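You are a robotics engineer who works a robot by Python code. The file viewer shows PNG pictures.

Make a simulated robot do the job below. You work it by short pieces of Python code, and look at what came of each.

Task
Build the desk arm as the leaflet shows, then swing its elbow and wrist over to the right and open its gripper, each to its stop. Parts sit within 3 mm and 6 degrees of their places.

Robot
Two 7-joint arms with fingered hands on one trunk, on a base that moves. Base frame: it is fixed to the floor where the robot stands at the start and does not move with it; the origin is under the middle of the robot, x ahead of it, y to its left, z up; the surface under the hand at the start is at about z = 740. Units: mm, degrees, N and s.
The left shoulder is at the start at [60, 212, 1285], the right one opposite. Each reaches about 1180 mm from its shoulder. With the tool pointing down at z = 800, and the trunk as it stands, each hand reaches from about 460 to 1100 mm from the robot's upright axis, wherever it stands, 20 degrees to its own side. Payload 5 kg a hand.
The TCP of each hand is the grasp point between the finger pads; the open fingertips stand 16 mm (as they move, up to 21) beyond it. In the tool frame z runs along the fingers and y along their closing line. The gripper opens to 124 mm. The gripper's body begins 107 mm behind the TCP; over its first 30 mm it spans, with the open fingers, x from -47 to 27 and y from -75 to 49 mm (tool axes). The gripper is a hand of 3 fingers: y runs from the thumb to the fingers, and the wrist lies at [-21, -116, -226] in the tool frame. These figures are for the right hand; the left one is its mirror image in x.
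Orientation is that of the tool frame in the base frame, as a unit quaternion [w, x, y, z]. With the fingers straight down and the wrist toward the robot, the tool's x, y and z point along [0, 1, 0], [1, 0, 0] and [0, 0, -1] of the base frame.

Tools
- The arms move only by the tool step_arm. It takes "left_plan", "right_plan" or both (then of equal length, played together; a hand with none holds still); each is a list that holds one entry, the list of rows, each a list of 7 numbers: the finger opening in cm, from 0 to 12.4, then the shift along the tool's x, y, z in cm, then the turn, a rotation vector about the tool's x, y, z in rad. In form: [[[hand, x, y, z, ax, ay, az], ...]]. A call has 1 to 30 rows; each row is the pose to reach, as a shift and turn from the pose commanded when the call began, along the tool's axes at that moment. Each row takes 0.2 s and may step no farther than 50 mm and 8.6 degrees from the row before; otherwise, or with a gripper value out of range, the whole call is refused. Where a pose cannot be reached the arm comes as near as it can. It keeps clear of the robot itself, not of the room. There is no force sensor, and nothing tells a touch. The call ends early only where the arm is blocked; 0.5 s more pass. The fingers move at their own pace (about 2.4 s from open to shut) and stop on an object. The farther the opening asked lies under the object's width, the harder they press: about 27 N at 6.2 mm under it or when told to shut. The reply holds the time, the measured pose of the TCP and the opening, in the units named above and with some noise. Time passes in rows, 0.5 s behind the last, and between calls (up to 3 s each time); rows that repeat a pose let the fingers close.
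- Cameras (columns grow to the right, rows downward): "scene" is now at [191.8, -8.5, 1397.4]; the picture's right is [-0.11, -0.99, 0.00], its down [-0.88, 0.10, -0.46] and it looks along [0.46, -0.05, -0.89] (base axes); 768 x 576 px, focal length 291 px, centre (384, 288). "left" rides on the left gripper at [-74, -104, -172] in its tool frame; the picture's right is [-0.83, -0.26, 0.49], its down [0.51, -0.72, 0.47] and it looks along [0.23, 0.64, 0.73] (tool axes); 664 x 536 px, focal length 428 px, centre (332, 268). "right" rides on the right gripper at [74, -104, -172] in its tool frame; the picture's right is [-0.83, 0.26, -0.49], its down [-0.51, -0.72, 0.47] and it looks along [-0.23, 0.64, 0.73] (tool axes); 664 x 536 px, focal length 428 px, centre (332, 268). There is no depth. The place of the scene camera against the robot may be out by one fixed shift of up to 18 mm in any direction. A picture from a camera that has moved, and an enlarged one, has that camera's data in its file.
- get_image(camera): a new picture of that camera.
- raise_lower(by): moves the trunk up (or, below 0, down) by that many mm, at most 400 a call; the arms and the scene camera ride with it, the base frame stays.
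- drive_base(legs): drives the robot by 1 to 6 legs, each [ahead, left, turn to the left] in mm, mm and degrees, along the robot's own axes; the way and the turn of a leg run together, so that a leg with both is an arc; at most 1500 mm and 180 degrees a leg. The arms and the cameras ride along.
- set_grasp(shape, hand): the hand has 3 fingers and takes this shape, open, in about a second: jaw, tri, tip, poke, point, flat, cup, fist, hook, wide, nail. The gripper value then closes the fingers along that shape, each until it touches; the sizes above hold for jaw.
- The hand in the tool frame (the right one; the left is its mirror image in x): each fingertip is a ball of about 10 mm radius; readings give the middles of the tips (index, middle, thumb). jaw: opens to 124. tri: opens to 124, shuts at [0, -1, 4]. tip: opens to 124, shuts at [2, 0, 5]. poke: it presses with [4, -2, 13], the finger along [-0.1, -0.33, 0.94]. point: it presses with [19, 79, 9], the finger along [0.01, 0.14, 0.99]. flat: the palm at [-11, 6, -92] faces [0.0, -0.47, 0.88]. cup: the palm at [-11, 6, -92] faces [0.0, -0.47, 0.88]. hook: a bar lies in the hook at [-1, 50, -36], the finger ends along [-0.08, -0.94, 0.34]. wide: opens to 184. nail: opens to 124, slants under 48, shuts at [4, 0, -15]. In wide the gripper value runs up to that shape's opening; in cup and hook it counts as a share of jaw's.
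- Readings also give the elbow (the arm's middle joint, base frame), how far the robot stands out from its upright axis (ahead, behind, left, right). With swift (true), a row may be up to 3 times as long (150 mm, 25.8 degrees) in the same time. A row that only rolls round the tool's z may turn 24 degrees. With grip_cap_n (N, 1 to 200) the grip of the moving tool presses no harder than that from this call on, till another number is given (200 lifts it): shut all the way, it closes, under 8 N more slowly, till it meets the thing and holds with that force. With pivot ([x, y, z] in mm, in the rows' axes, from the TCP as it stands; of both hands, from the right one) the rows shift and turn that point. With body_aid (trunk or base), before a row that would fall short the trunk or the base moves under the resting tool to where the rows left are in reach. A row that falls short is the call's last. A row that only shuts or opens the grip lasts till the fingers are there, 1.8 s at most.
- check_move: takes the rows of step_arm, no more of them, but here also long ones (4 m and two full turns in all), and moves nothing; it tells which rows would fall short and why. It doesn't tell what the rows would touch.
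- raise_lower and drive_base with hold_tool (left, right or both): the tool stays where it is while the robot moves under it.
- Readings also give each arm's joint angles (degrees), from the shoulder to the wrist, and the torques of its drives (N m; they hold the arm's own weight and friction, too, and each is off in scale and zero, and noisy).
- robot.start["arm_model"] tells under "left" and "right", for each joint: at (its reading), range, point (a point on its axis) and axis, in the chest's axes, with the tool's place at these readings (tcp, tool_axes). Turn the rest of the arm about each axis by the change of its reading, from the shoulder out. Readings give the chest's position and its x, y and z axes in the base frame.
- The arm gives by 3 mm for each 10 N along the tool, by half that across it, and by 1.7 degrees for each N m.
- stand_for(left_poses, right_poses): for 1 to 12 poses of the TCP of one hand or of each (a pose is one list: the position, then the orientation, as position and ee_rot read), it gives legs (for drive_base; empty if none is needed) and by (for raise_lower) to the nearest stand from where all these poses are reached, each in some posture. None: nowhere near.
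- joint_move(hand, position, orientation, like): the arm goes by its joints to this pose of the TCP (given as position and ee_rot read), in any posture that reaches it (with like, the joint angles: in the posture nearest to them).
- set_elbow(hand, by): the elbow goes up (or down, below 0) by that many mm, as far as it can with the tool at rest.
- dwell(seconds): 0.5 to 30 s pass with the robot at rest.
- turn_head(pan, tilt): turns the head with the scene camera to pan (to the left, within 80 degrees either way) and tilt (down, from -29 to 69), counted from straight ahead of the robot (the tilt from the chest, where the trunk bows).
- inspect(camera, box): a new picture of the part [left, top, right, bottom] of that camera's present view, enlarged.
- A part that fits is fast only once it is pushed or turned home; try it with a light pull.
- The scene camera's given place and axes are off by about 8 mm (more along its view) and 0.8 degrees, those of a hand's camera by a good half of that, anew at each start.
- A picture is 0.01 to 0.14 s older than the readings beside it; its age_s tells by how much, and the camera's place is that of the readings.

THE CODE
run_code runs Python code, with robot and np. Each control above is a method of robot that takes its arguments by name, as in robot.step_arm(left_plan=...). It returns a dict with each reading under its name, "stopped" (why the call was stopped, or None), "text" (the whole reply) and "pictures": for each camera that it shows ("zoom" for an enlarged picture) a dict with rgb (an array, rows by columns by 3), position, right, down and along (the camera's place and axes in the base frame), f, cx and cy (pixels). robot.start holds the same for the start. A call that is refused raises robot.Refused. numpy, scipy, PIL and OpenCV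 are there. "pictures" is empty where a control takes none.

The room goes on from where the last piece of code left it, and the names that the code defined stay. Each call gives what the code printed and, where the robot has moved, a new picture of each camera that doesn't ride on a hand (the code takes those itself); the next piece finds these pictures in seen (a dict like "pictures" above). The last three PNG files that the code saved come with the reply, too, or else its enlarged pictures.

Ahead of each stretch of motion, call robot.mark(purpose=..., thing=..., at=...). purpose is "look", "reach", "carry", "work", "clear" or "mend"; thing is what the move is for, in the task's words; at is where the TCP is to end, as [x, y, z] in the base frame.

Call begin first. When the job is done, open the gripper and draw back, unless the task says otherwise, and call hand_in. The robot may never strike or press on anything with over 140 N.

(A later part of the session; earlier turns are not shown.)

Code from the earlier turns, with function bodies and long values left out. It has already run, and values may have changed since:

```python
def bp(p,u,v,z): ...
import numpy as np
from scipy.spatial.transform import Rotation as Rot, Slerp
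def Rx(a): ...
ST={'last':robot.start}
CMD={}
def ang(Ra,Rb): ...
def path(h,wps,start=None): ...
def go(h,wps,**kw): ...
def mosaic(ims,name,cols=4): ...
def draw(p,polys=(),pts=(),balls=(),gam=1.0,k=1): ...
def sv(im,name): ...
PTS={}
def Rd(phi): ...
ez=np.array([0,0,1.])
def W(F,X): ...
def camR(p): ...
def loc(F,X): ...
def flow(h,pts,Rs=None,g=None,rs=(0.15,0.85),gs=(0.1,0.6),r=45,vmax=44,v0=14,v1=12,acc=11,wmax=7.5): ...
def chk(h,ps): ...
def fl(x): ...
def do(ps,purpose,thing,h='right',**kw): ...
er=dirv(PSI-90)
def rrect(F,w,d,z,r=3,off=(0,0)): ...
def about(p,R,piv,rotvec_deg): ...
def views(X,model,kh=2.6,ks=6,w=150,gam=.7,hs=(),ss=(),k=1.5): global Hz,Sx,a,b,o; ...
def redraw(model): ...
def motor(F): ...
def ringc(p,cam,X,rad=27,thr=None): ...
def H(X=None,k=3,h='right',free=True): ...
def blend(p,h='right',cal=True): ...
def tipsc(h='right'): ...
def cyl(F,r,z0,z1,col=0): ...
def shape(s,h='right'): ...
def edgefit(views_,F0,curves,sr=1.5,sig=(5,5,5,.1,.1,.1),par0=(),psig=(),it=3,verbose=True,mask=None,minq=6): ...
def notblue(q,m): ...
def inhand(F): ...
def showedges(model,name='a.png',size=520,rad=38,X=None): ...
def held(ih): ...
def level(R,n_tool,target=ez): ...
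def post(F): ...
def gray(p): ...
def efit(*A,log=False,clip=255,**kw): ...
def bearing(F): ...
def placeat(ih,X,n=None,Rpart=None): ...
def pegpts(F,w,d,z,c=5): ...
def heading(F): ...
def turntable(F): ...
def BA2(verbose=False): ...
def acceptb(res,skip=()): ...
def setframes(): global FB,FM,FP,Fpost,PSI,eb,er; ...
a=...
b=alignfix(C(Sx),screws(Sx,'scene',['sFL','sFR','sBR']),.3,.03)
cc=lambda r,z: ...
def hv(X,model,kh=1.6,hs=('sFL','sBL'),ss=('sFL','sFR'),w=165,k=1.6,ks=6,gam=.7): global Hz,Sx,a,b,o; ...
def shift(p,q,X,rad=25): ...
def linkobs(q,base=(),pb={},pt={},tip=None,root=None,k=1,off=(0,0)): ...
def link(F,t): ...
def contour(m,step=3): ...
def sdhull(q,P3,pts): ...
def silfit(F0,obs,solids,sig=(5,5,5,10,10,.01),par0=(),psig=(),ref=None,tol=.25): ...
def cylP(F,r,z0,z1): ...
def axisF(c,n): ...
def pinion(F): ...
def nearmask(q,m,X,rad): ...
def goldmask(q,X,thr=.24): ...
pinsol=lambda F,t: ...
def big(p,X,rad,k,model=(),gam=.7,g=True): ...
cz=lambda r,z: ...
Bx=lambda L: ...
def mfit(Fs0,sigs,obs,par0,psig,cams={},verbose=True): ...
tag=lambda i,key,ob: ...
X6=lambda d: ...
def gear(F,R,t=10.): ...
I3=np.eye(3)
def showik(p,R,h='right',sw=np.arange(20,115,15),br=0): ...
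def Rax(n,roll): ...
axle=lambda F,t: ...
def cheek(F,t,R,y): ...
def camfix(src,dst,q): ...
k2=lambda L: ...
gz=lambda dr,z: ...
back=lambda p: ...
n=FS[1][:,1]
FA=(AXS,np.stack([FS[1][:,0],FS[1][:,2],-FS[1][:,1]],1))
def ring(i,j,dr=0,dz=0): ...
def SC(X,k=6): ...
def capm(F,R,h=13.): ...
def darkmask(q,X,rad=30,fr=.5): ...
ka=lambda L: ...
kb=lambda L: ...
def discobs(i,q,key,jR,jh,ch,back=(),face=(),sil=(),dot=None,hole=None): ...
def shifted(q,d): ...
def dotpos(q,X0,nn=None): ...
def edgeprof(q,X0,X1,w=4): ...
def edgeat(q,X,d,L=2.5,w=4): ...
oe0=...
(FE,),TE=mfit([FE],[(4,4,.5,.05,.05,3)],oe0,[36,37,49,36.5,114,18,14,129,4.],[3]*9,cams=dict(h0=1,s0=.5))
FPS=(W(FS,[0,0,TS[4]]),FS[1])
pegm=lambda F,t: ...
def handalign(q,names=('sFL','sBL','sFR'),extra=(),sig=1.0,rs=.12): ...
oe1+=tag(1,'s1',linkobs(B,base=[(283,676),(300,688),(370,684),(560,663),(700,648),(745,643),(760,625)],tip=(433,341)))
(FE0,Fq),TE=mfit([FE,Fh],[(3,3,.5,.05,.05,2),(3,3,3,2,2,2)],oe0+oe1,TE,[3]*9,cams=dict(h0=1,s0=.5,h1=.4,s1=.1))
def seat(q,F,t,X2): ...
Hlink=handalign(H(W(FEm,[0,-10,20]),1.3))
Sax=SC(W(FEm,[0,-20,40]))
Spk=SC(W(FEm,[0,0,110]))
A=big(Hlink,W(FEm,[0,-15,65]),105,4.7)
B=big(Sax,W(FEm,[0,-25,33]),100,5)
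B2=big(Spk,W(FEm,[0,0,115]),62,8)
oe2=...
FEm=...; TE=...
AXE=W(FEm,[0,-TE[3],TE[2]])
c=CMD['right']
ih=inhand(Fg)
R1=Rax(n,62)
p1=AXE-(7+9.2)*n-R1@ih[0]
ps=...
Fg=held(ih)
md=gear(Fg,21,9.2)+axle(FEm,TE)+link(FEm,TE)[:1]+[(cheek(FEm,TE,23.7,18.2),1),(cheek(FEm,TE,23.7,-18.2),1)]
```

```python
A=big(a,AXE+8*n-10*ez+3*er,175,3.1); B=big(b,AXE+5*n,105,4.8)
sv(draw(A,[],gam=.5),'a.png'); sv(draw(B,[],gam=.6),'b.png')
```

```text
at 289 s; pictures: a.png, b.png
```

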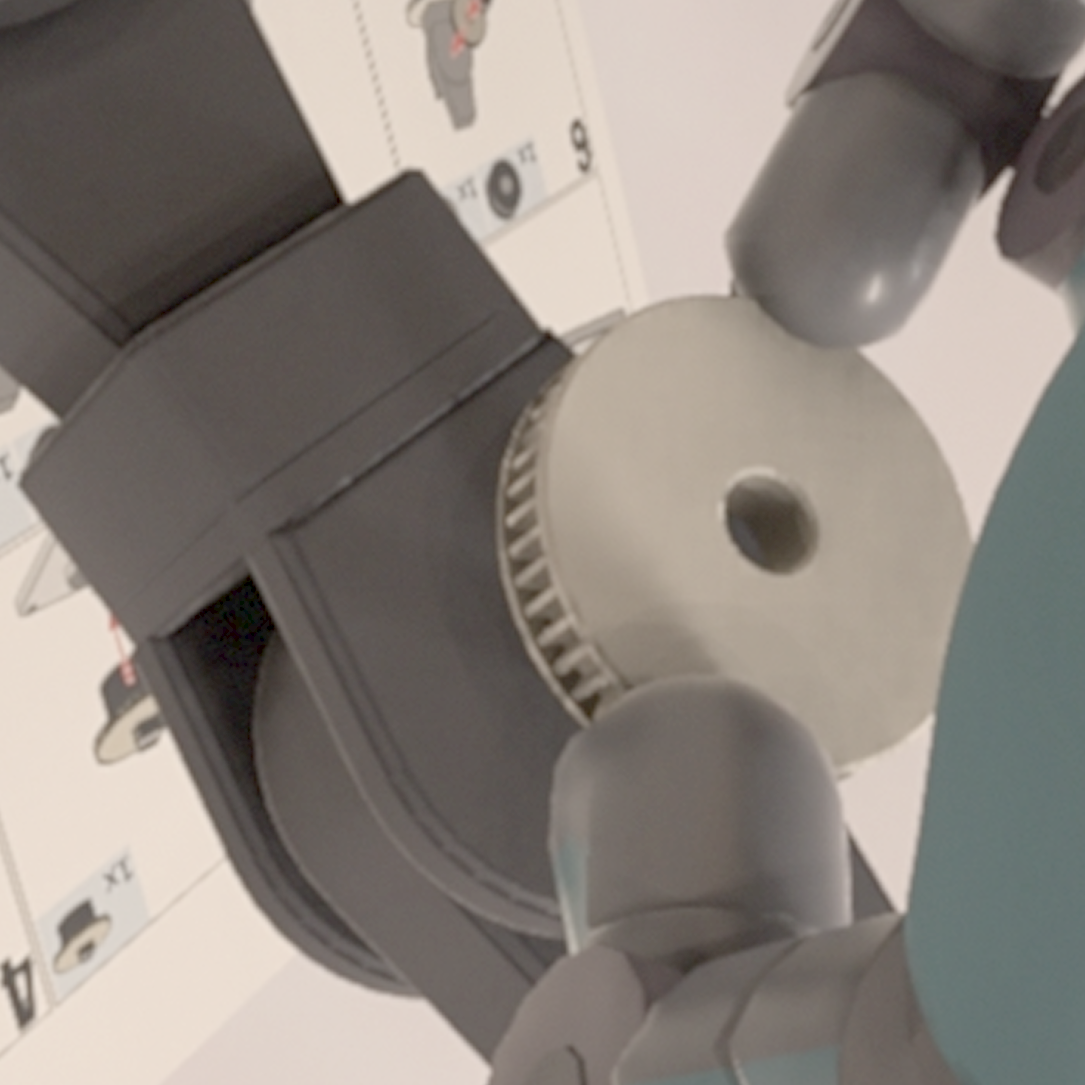

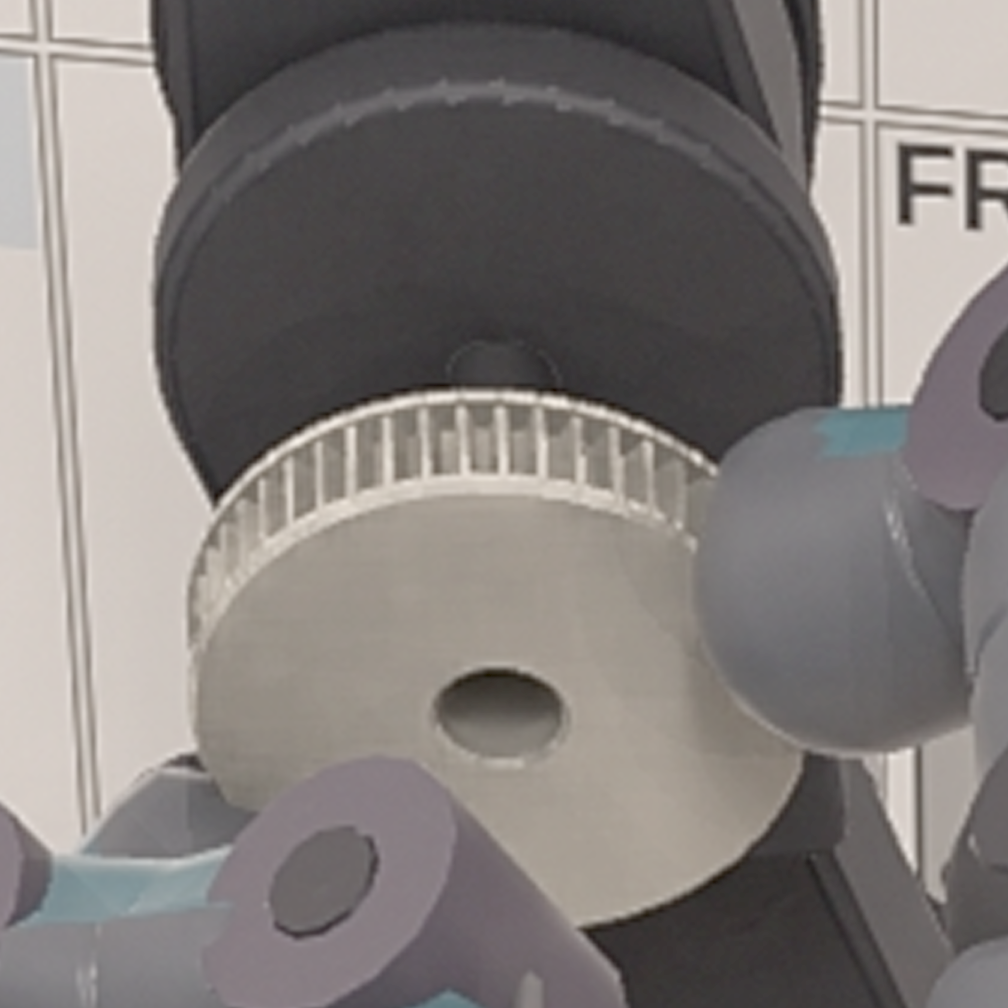

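```python
def cheekobs(i,q,key,t,j,back=(),inner=(),face=(),side=(),base=()):
    """cheek circles: par j = radius, j+1 = inner y, j+2 = face y"""
    ob=[]
    if len(back): ob.append((i,q,lambda F,p:cheek(F,t,p[j]-.2,-p[j+2]+.6),back,key))
    if len(inner): ob.append((i,q,lambda F,p:cheek(F,t,p[j],p[j+1]),inner,key))
    if len(face): ob.append((i,q,lambda F,p:cheek(F,t,p[j]-1.1,p[j+2]),face,key))
    if len(side): ob.append((i,q,lambda F,p:cheek(F,t,p[j],p[j+2]-1.2),side,key))
    if len(base): ob.append((i,q,lambda F,p:rrect(F,t[0],t[1],0,2.5),base,key))
    return ob
ob=cheekobs(0,A,'h',TE,2,back=[(235,895),(290,955),(350,985),(410,997)],inner=[(370,820),(420,880),(490,922),(555,938)],face=[(405,775),(450,845),(510,885),(550,900)],base=[(22,480),(50,440),(130,340),(240,268),(340,207),(410,170)])
ob+=cheekobs(0,B,'s',TE,2,inner=[(230,115),(320,55),(420,27),(490,22),(600,38),(700,88)],face=[(200,240),(270,165),(370,115),(490,97),(610,120),(720,185),(795,275)],side=[(156,310),(842,350)])
ob+=discobs(1,A,'h',0,1,.5,back=[(520,420),(498,490),(502,570),(530,645),(585,722)],face=[(560,420),(545,490),(555,570),(590,645)],sil=[(600,335),(660,303),(720,295),(880,372),(935,445),(970,530),(925,722),(860,765)],hole=(770,522))
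ob+=discobs(1,B,'s',0,1,.5,back=[(205,530),(260,458),(350,408),(470,389),(580,402),(680,443)],face=[(230,600),(300,535),(400,500),(490,492),(590,507),(680,545)],sil=[(195,720),(222,795),(600,927),(690,893),(760,838),(800,768)],hole=(502,715))
(FLq,Fq),pq=mfit([FEm,Fg],[(.3,.3,.3,.1,.1,.2),(4,4,4,10,10,.01)],ob,[21,9.2,23.8,12.5,18.5],[.5,.3,.5,1,1],cams=dict(h=1.2,s=.1))
FAX=(W(FLq,[0,-TE[3],TE[2]]),FEm[1]); print('axle',FAX[0]-AXE)
print('front',loc(FAX,Fq[0]),'lead face',loc(FAX,W(Fq,[0,0,-pq[1]])),'axis',FEm[1].T@-Fq[1][:,2]*57.3)
```

```text
pose 0 [380.14 213.02 919.21] head 12.92 axis [ 0.13 -0.02 57.3 ] sd [0.16 0.3  0.33 0.1  0.1  0.21]
pose 1 [329.22 202.49 965.32] head -73.55 axis [-55.95 -12.26  -1.66] sd [0.22 0.31 0.39 0.46 0.62 0.01]
par [20.91  9.16 23.83 13.2  19.69] sd [0.09 0.18 0.14 0.33 0.31]
cams {'h': array([ 0.7 ,  0.64, -0.25]), 's': array([-0.02,  0.  , -0.02])}
res [-0.24 -0.24  0.07  0.09  0.05 -0.23 -0.15 -0.19  0.75 -0.14  0.05  0.13  0.52 -0.59  0.17  0.32  0.19  0.06  0.2   0.11  0.08 -0.03 -0.18  0.16 -0.02 -0.
 -0.15 -0.37 -0.16  0.37  0.52  0.04 -0.01  0.01 -0.02 -0.15 -0.39 -0.47 -0.37  0.24  0.65  0.72  0.07 -0.09 -0.01  0.   -0.01  0.19 -0.22 -0.17 -0.12 -0.01
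  0.09  0.2   0.18  0.02  0.01  0.04 -0.03  0.15 -0.05 -0.07 -0.11 -0.11 -0.18 -0.07  0.13  0.05  0.06  0.14 -0.15  0.31]
axle [ 0.13 -0.01  0.29]
front [ -1.18 -14.43  -1.23] lead face [-1.08 -5.28 -0.95] axis [ 0.66 57.27  1.78]
at 289 s; pictures: none, as the robot has not moved
```

```python
ih=inhand(Fq); ihl=inhand((W(Fq,[0,0,-pq[1]]),Fq[1])); AXg=FAX[0].copy(); GM=pq[:2].copy()
pa,Ra=placeat(ihl,AXg-2.5*n,n=-n); print(pa,ang(Ra,CMD['right']['R']))
do(path('right',[dict(p=pa,R=Ra,n=2),dict(p=pa+6.5*n,v=2.2)]),'carry','middle gear')
Fg=held(ih)
hv(Fg[0]+10*n,gear(Fg,*GM)+axle(FEm,TE),kh=2,hs=(),ss=(),w=130); print(ST['last']['right_fingertips'])
```

```text
[343.54 204.58 967.93] 1.6750753478297438
every row is in reach
right tcp [349.83 207.32 969.82] err [-0.05  1.3   1.88] (read [-0.58  0.47 -0.04] ) aerr [ 0.18 -0.23 -0.06] w 33.5 q [ 102.   36. -113.  127.  -16.  -60.  -12.]
[[3.5, 25.0, -14.2], [-12.8, -2.6, -71.2], [2.8, -29.0, -15.1]]
at 290 s; pictures: scene, a.png, b.png
```

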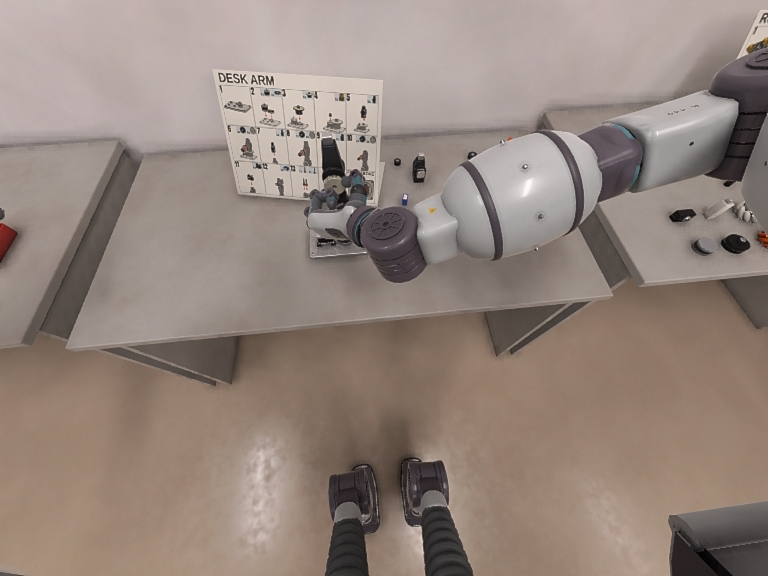

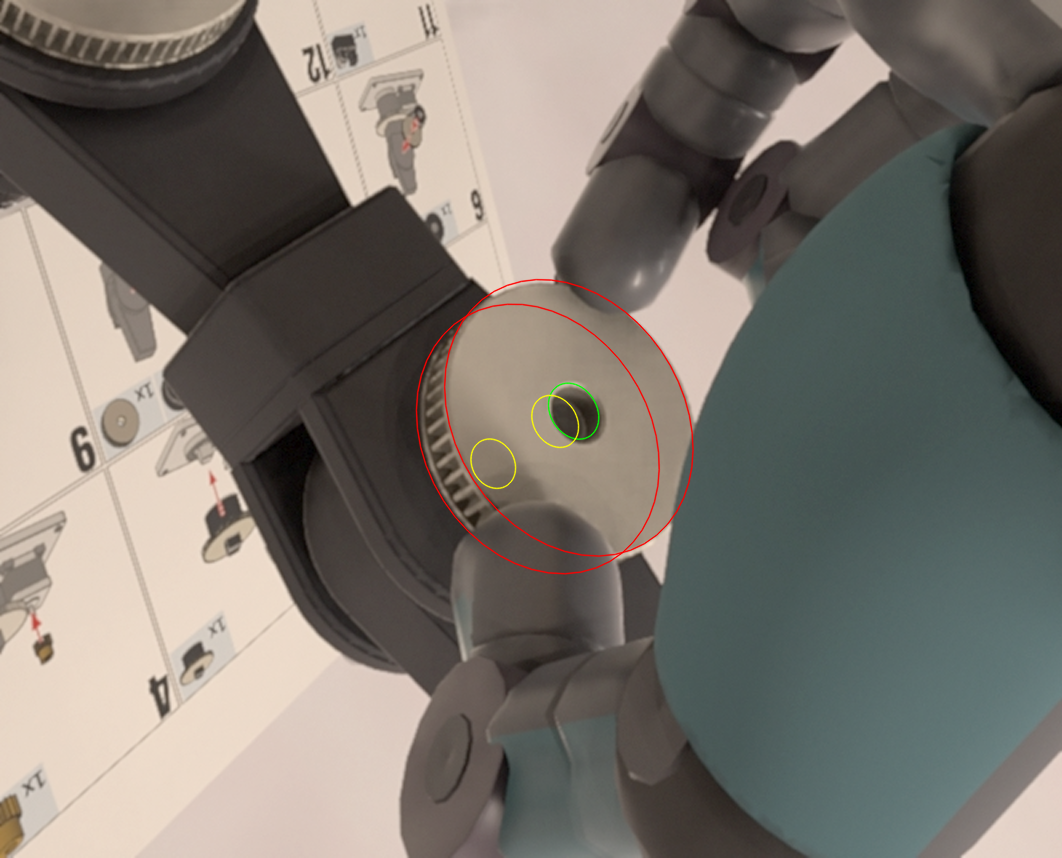

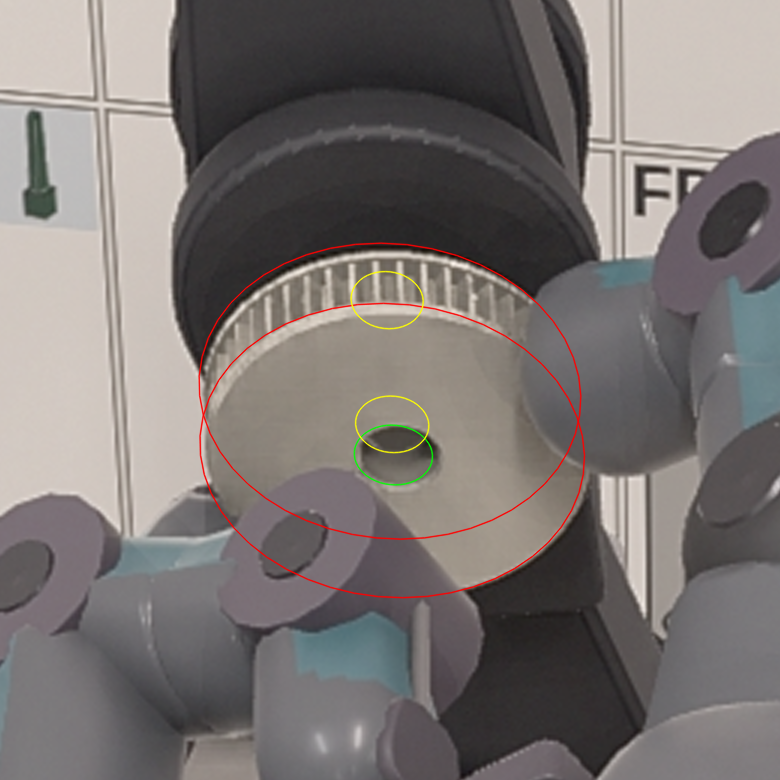

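```python
p0=CMD['right']['p'].copy(); Xv=AXE+10*n
def gearseat(q,AX,R,Rc,depth=17.5):
    g=edgeat(q,AX+depth*n+R*ez,n,3,3); ck=edgeat(q,AX+24.6*n+Rc*ez,n,2,5); return 'gear',round(depth+g,2),'cheek',ck,'rel',round(depth+g-ck,2)
S0=SC(Xv); print('cheek',edgeat(S0,AXE+24.6*n+23.8*ez,n,2,5))
do(path('right',[dict(p=p0+16.5*n,v=4)]),'carry','middle gear'); Sa=SC(Xv); print(gearseat(Sa,AXE,20.9,23.8))
do(path('right',[dict(p=p0+21*n,v=2.5)]),'work','middle gear'); Sb=SC(Xv); print(gearseat(Sb,AXE,20.9,23.8),ST['last']['right_fingertips'])
mosaic([draw(big(q,Xv,100,2.6),[],gam=.6) for q in (S0,Sa,Sb)],'a.png')
```

```text
cheek 0.36
every row is in reach
right tcp [363.13 211.04 968.77] err [-2.84  1.33  0.81] (read [-2.16 -0.41  1.04] ) aerr [ 0.23 -0.22  0.11] w 34.2 q [ 103.   36. -114.  126.  -15.  -59.  -11.]
('gear', np.float64(18.12), 'cheek', np.float64(0.79), 'rel', np.float64(17.33))
every row is in reach
right tcp [364.34 211.83 969.75] err [-6.01  1.12  1.79] (read [-7.15 -0.61  1.34] ) aerr [ 0.21 -0.12  0.15] w 35.0 q [ 103.   36. -114.  125.  -15.  -58.  -11.]
('gear', np.float64(18.22), 'cheek', np.float64(0.85), 'rel', np.float64(17.37)) [[4.3, 26.9, -15.0], [-12.8, -2.6, -71.2], [2.9, -28.3, -17.8]]
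at 292 s; pictures: scene, a.png
```

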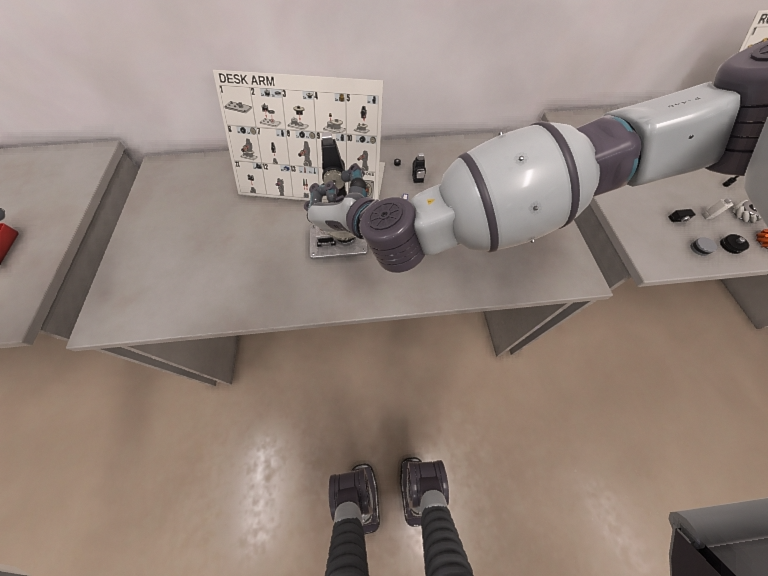

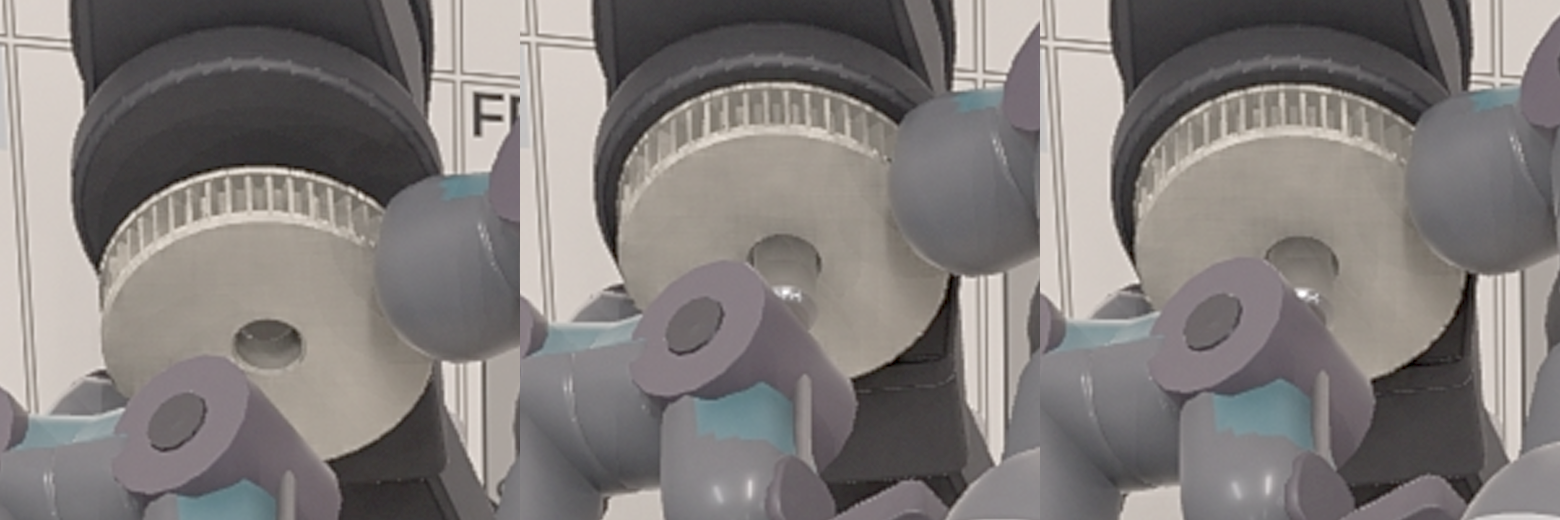

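```python
do(path('right',[dict(p=p0+10.3*n,v=4)]),'work','middle gear'); Sc=SC(Xv); print(gearseat(Sc,AXE,20.9,23.8),ST['last']['right_fingertips'])
mosaic([draw(big(q,Xv,100,2.6),[],gam=.6) for q in (Sb,Sc)],'a.png')
```

```text
every row is in reach
right tcp [362.73 209.14 969.46] err [2.81 0.81 1.51] (read [ 1.38  0.88 -0.15] ) aerr [ 0.18 -0.32 -0.14] w 33.8 q [ 102.   36. -113.  126.  -15.  -59.  -11.]
('gear', np.float64(17.23), 'cheek', np.float64(0.18), 'rel', np.float64(17.05)) [[4.3, 26.9, -14.1], [-12.8, -2.6, -71.2], [4.0, -28.4, -16.4]]
at 293 s; pictures: scene, a.png
```

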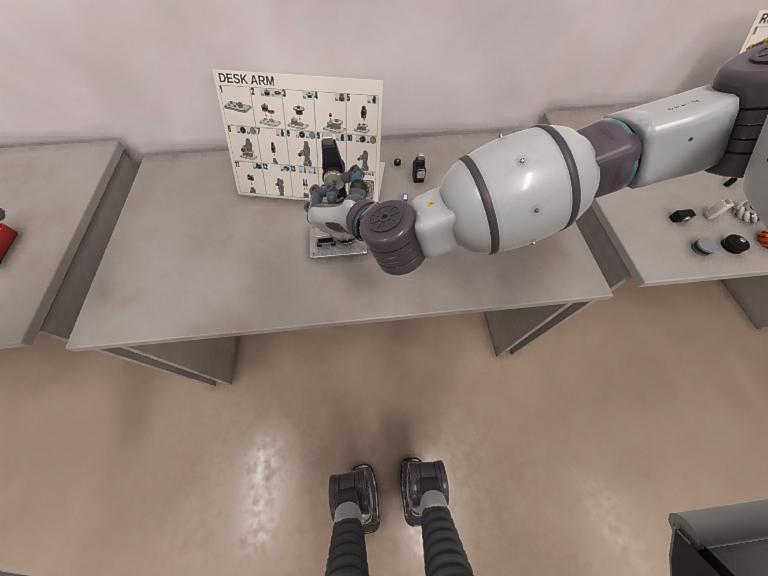

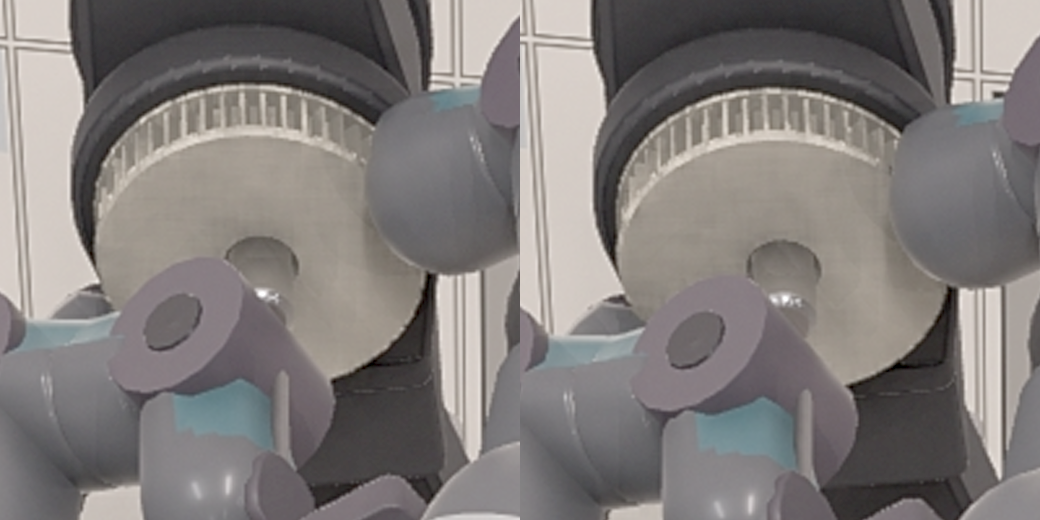

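```python
c=CMD['right']; pn=p0+12.5*n
robot.mark(purpose='clear',thing='middle gear',at=fl(pn-45*n))
go('right',[dict(p=pn,g=47,n=2)],grip_cap_n=200,quiet=True)
Xc=np.r_[PTS['capM'][:2],752.4]; Rg=Rd(-25); ph=np.r_[Xc[:2],768.]-3*Rg[:,0]
ps=flow('right',[pn-50*n,[350,30,965],[730,-115,890],ph+[0,0,50],ph],Rs=[Rg],g=40,gs=(.3,.6),rs=(.09,.82),r=45,v0=9,v1=8)
for p,R,g in ps[::3]: print(np.round(p),'wrist',np.round(p+R@[-21,-116,-226]),'cam',np.round(p+R@[74,-104,-172]),'index',np.round(p+R@[0,60,-40]))
do(ps,'reach','middle cap')
Fc=(Xc,I3); hv(Xc,capm(Fc,15,12.1),kh=2.2,hs=(),ss=(),w=110,gam=.5); print(ST['last']['right_fingertips'])
```

```text
[348. 206. 968.] wrist [ 151.   64. 1047.] cam [209.  42. 956.] index [296. 248. 941.]
[325. 143. 967.] wrist [ 117.   16. 1042.] cam [169.  -2. 946.] index [278. 193. 947.]
[341.  70. 966.] wrist [ 113.  -14. 1040.] cam [149. -19. 936.] index [308. 134. 965.]
[387.  16. 958.] wrist [ 151.  -23. 1044.] cam [176. -10. 938.] index [374.  84. 977.]
[455. -10. 944.] wrist [ 225.   -8. 1054.] cam [244.  25. 951.] index [464.  52. 980.]
[523. -36. 931.] wrist [ 313.   -4. 1071.] cam [332.  49. 976.] index [552.  10. 978.]
[591. -62. 917.] wrist [ 411.  -15. 1091.] cam [ 437.   54. 1009.] index [636. -38. 969.]
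[660. -88. 904.] wrist [ 514.  -43. 1108.] cam [ 552.   36. 1042.] index [713. -91. 952.]
[ 729. -117.  877.] wrist [ 615.  -87. 1103.] cam [ 666.   -6. 1049.] index [ 783. -143.  917.]
[ 750. -138.  781.] wrist [ 636. -108. 1007.] cam [687. -27. 953.] index [ 804. -163.  821.]
every row is in reach
right tcp [ 749.28 -136.07  765.89] err [-0.48  1.63 -2.11] (read [ 0.53  0.3  -2.3 ] ) aerr [-0.13  0.25 -0.23] w 40.1 q [ 82.  29. -62.  50.  29. -63.  66.]
[[3.8, 29.8, -14.9], [-13.0, -4.6, -56.9], [2.8, -31.0, -16.0]]
at 301 s; pictures: scene, a.png, b.png
```

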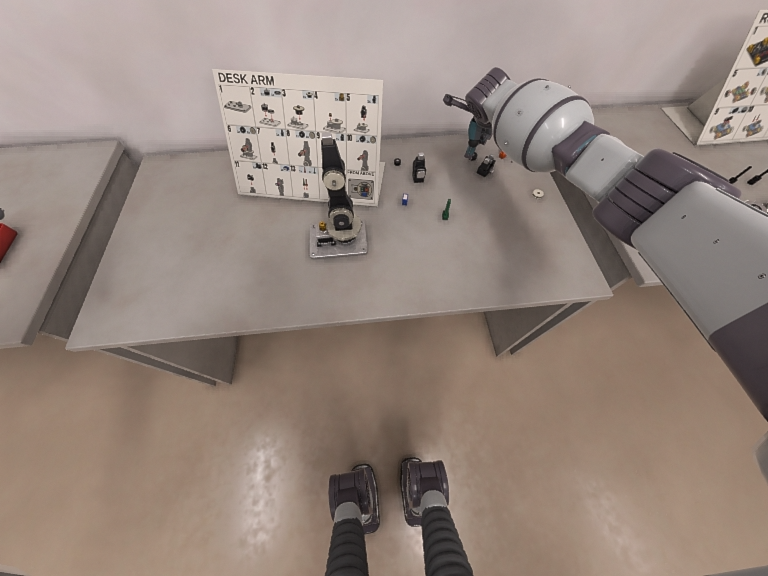

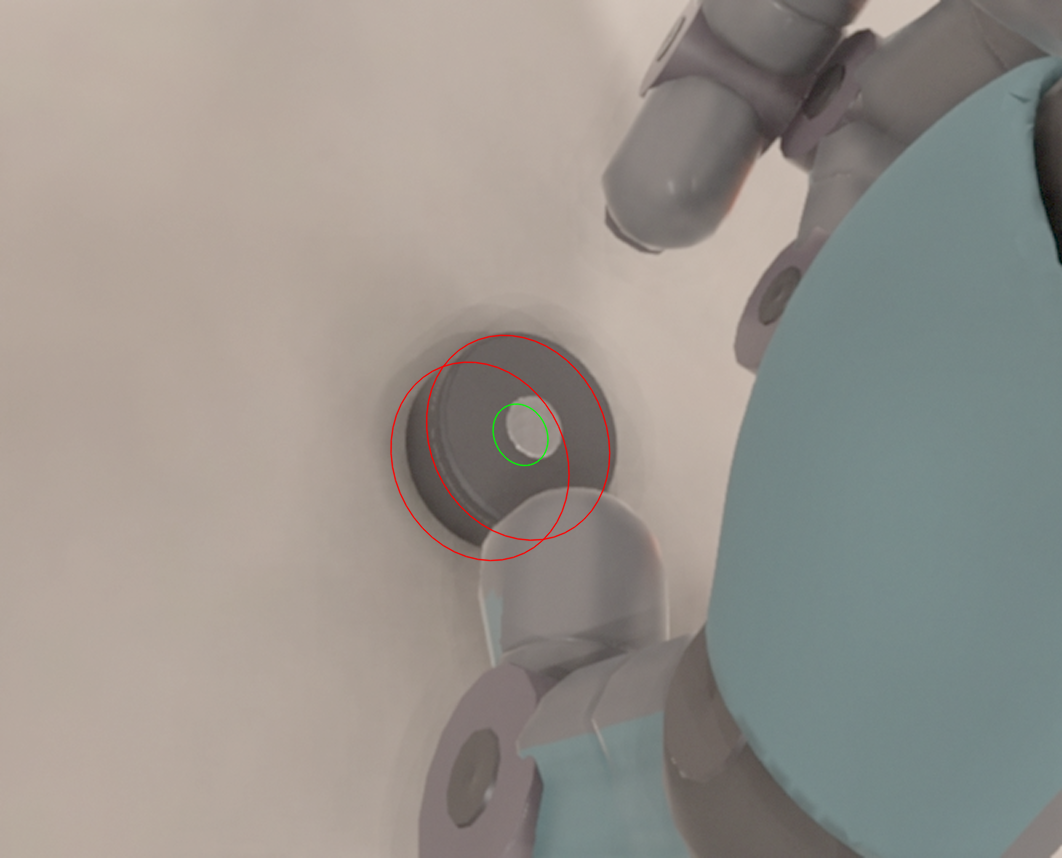

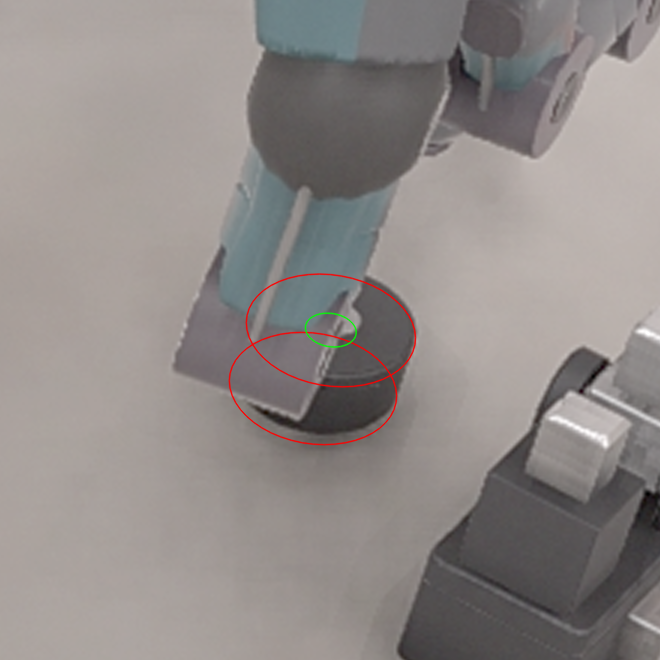

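```python
Xa=bp(shifted(a,[0,0,-1]),534/1.6,427/1.6,754.2); print(Xa,PTS['capM'])
Xc=np.r_[(2*Xa[:2]+PTS['capM'][:2])/3,752.8]; Rt=Rg@Rx(-0.7); pg=np.r_[Xc[:2],736.2]-3.2*Rg[:,0]+.8*Rg[:,1]
do(path('right',[dict(p=pg+[0,0,10],R=Rt,v=8),dict(p=pg,v=5)]),'reach','middle cap'); print(ST['last']['right_fingertips'])
Fc=(Xc,I3); hv(Xc,capm(Fc,15,12.1),kh=2.5,hs=(),ss=(),w=110,gam=.5)
```

```text
[ 751.31 -135.66  754.2 ] [ 751.03 -134.98  754.49]
every row is in reach
right tcp [ 749.55 -137.9   735.74] err [-1.04  0.77 -0.46] (read [ 0.31  0.27 -0.2 ] ) aerr [ 0.3   0.24 -0.16] w 40.1 q [ 81.  28. -62.  46.  27. -59.  66.]
[[3.8, 29.8, -14.9], [-13.0, -4.6, -56.9], [2.8, -31.0, -16.0]]
at 302 s; pictures: scene, a.png, b.png
```

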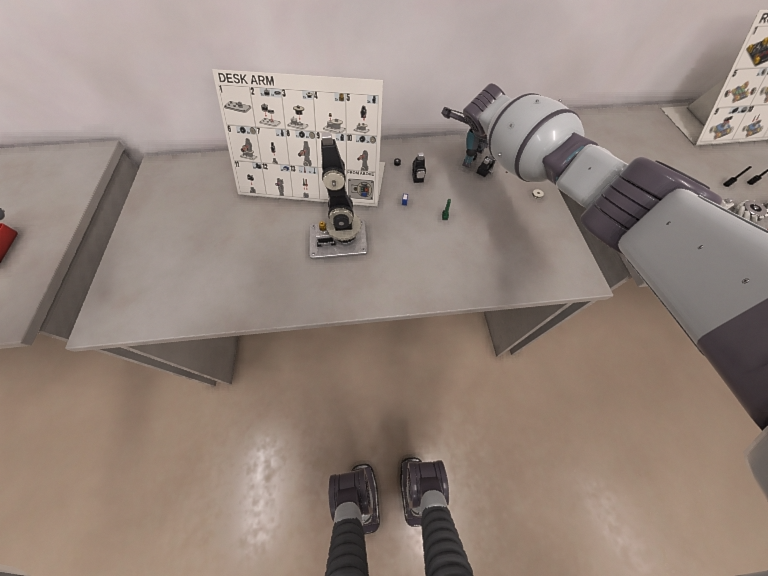

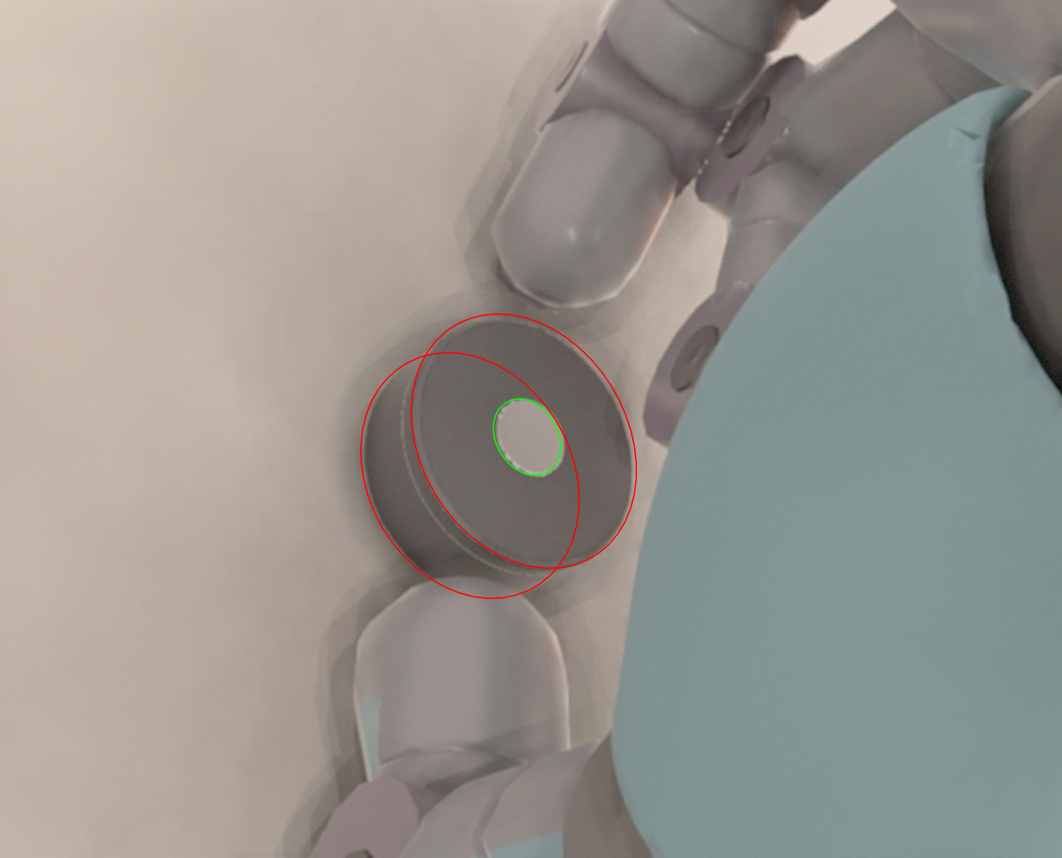

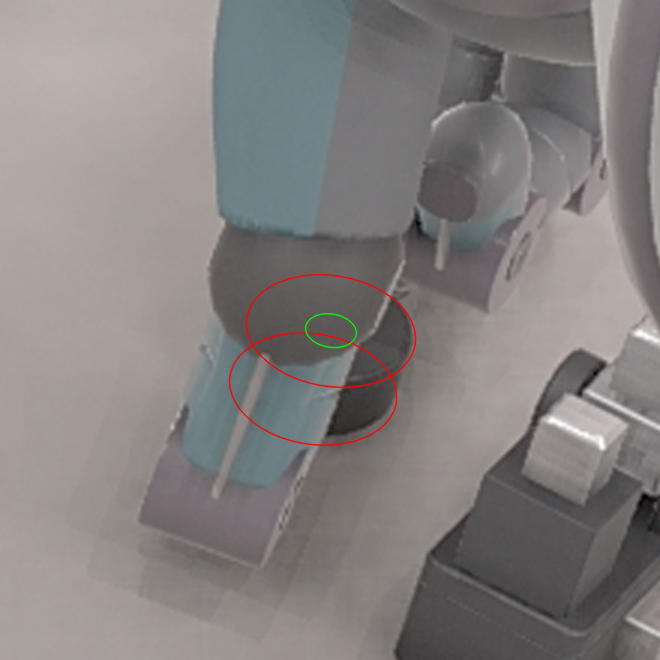

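```python
go('right',[dict(g=18,n=4)],grip_cap_n=10); print(ST['last']['right_fingertips'])
do(path('right',[dict(p=pg+[0,0,24],v=8)]),'carry','middle cap'); print(ST['last']['right_fingertips'])
Fc=(Xc+[0,0,24],I3); hv(Fc[0],capm(Fc,15,12.1),kh=2.5,hs=(),ss=(),w=110,gam=.5)
Sgear=SC(AXE+10*n)
```

```text
right tcp [ 749.43 -137.63  735.45] err [-1.16  1.03 -0.75] (read [ 0.31  0.57 -0.6 ] ) aerr [ 0.29  0.25 -0.16] w 24.6 q [ 81.  28. -62.  46.  27. -59.  66.]
[[5.1, 21.8, -14.1], [-13.5, -4.1, -69.8], [2.4, -23.4, -16.4]]
every row is in reach
right tcp [ 748.92 -137.31  759.96] err [-1.67  1.36 -0.24] (read [-0.79  2.07 -1.  ] ) aerr [ 0.31  0.28 -0.22] w 24.6 q [ 81.  29. -62.  50.  28. -62.  66.]
[[5.1, 21.8, -14.1], [-13.3, -3.3, -67.3], [2.4, -23.4, -16.4]]
at 305 s; pictures: scene, a.png, b.png
```

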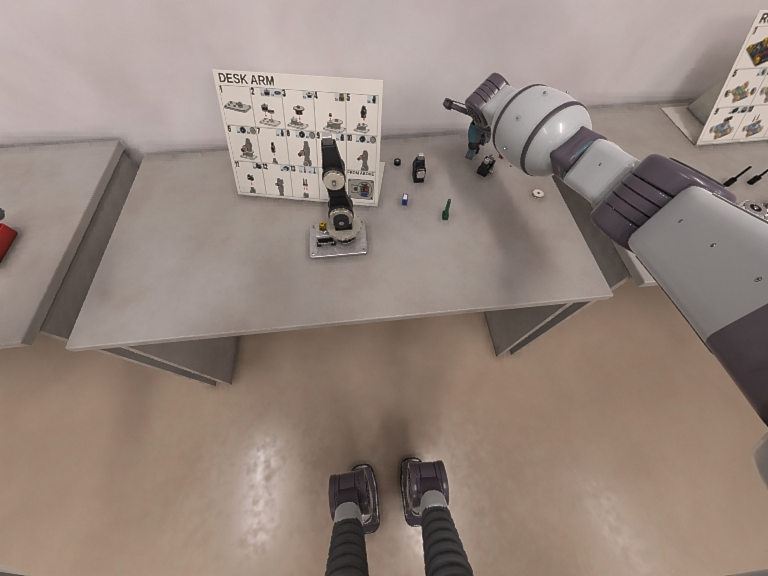

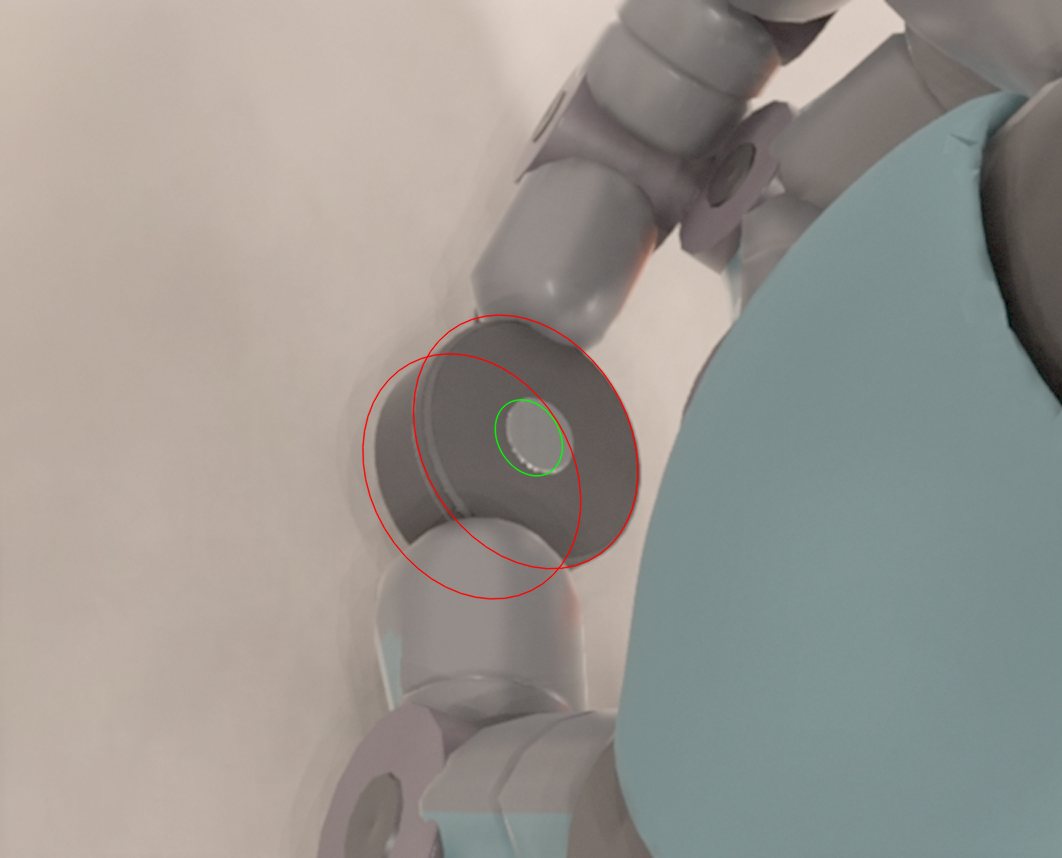

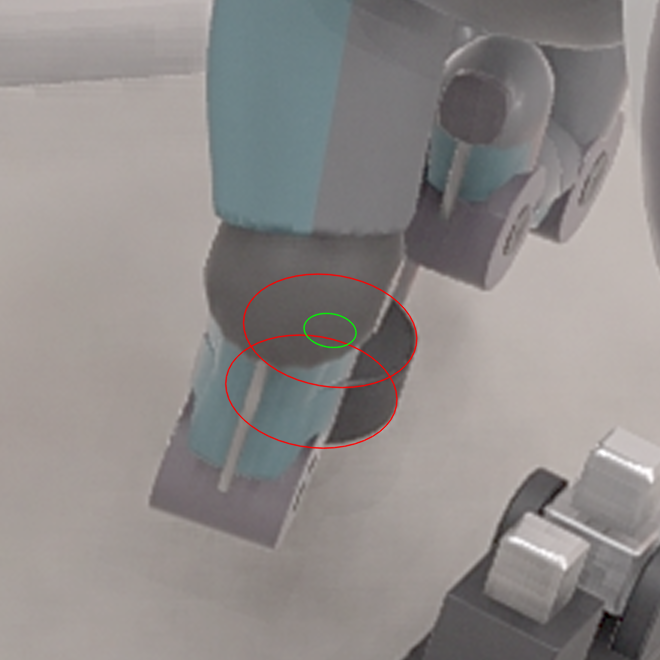

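```python
c=CMD['right']; Fc=(Fc[0]-1.0*c['R'][:,0],I3); ih=inhand(Fc); print(ih[0])
R1=Rax(n,62); p1=AXg-(6+12.1)*n-R1@ih[0]
ps=flow('right',[np.r_[c['p'][:2],890],[420,-10,960],p1-60*n+50*er+[0,0,5],p1-28*n,p1],Rs=[R1],rs=(.16,.9),r=55,v0=10,v1=7,vmax=38,acc=7,wmax=7)
for p,R,g in ps[::3]: print(np.round(p),'wrist',np.round(p+R@[-21,-116,-226]),'index',np.round(p+R@[0,60,-40]))
do(ps,'carry','middle cap'); print(ST['last']['right_fingertips'])
Fc=held(ih); FG=(AXg+8.5*n,FA[1])
hv(Fc[0]+12*n,capm(Fc,15,12.1)+gear(FG,*GM)[:1],kh=2.2,hs=(),ss=(),w=150,gam=.55)
Xm=AXg-2*n; A=big(a,Xm,125,4); B=big(b,Xm,90,5.5)
sv(draw(A,[],gam=.5),'a.png'); sv(draw(B,[],gam=.6),'b.png')
```

```text
[  2.2   -0.6  -16.61]
[ 751. -139.  774.] wrist [ 634. -108.  998.] index [ 805. -164.  814.]
[ 749. -138.  855.] wrist [ 632. -107. 1079.] index [ 802. -163.  896.]
[ 694. -117.  902.] wrist [ 552.  -71. 1109.] index [ 748. -123.  950.]
[630. -92. 916.] wrist [ 454.  -41. 1093.] index [676. -73. 968.]
[565. -66. 929.] wrist [ 360.  -25. 1075.] index [598. -26. 979.]
[500. -41. 943.] wrist [ 273.  -24. 1058.] index [515.  17. 984.]
[436. -12. 956.] wrist [ 198.  -30. 1046.] index [432.  55. 982.]
[384.  34. 964.] wrist [ 147.  -24. 1037.] index [361. 102. 973.]
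[339.  89. 968.] wrist [ 114.  -12. 1035.] index [300. 149. 959.]
[301. 148. 972.] wrist [ 100.    9. 1044.] index [251. 192. 945.]
[332. 204. 968.] wrist [ 132.   63. 1041.] index [281. 246. 940.]
every row is in reach
right tcp [342.46 207.26 968.52] err [0.72 1.49 0.33] (read [ 0.46  1.43 -0.59] ) aerr [ 0.12  0.22 -0.1 ] w 24.4 q [  99.   36. -112.  128.  -17.  -62.  -14.]
[[5.7, 21.7, -13.4], [-13.6, -2.5, -69.1], [3.0, -23.4, -16.1]]
at 312 s; pictures: scene, a.png, b.png
```

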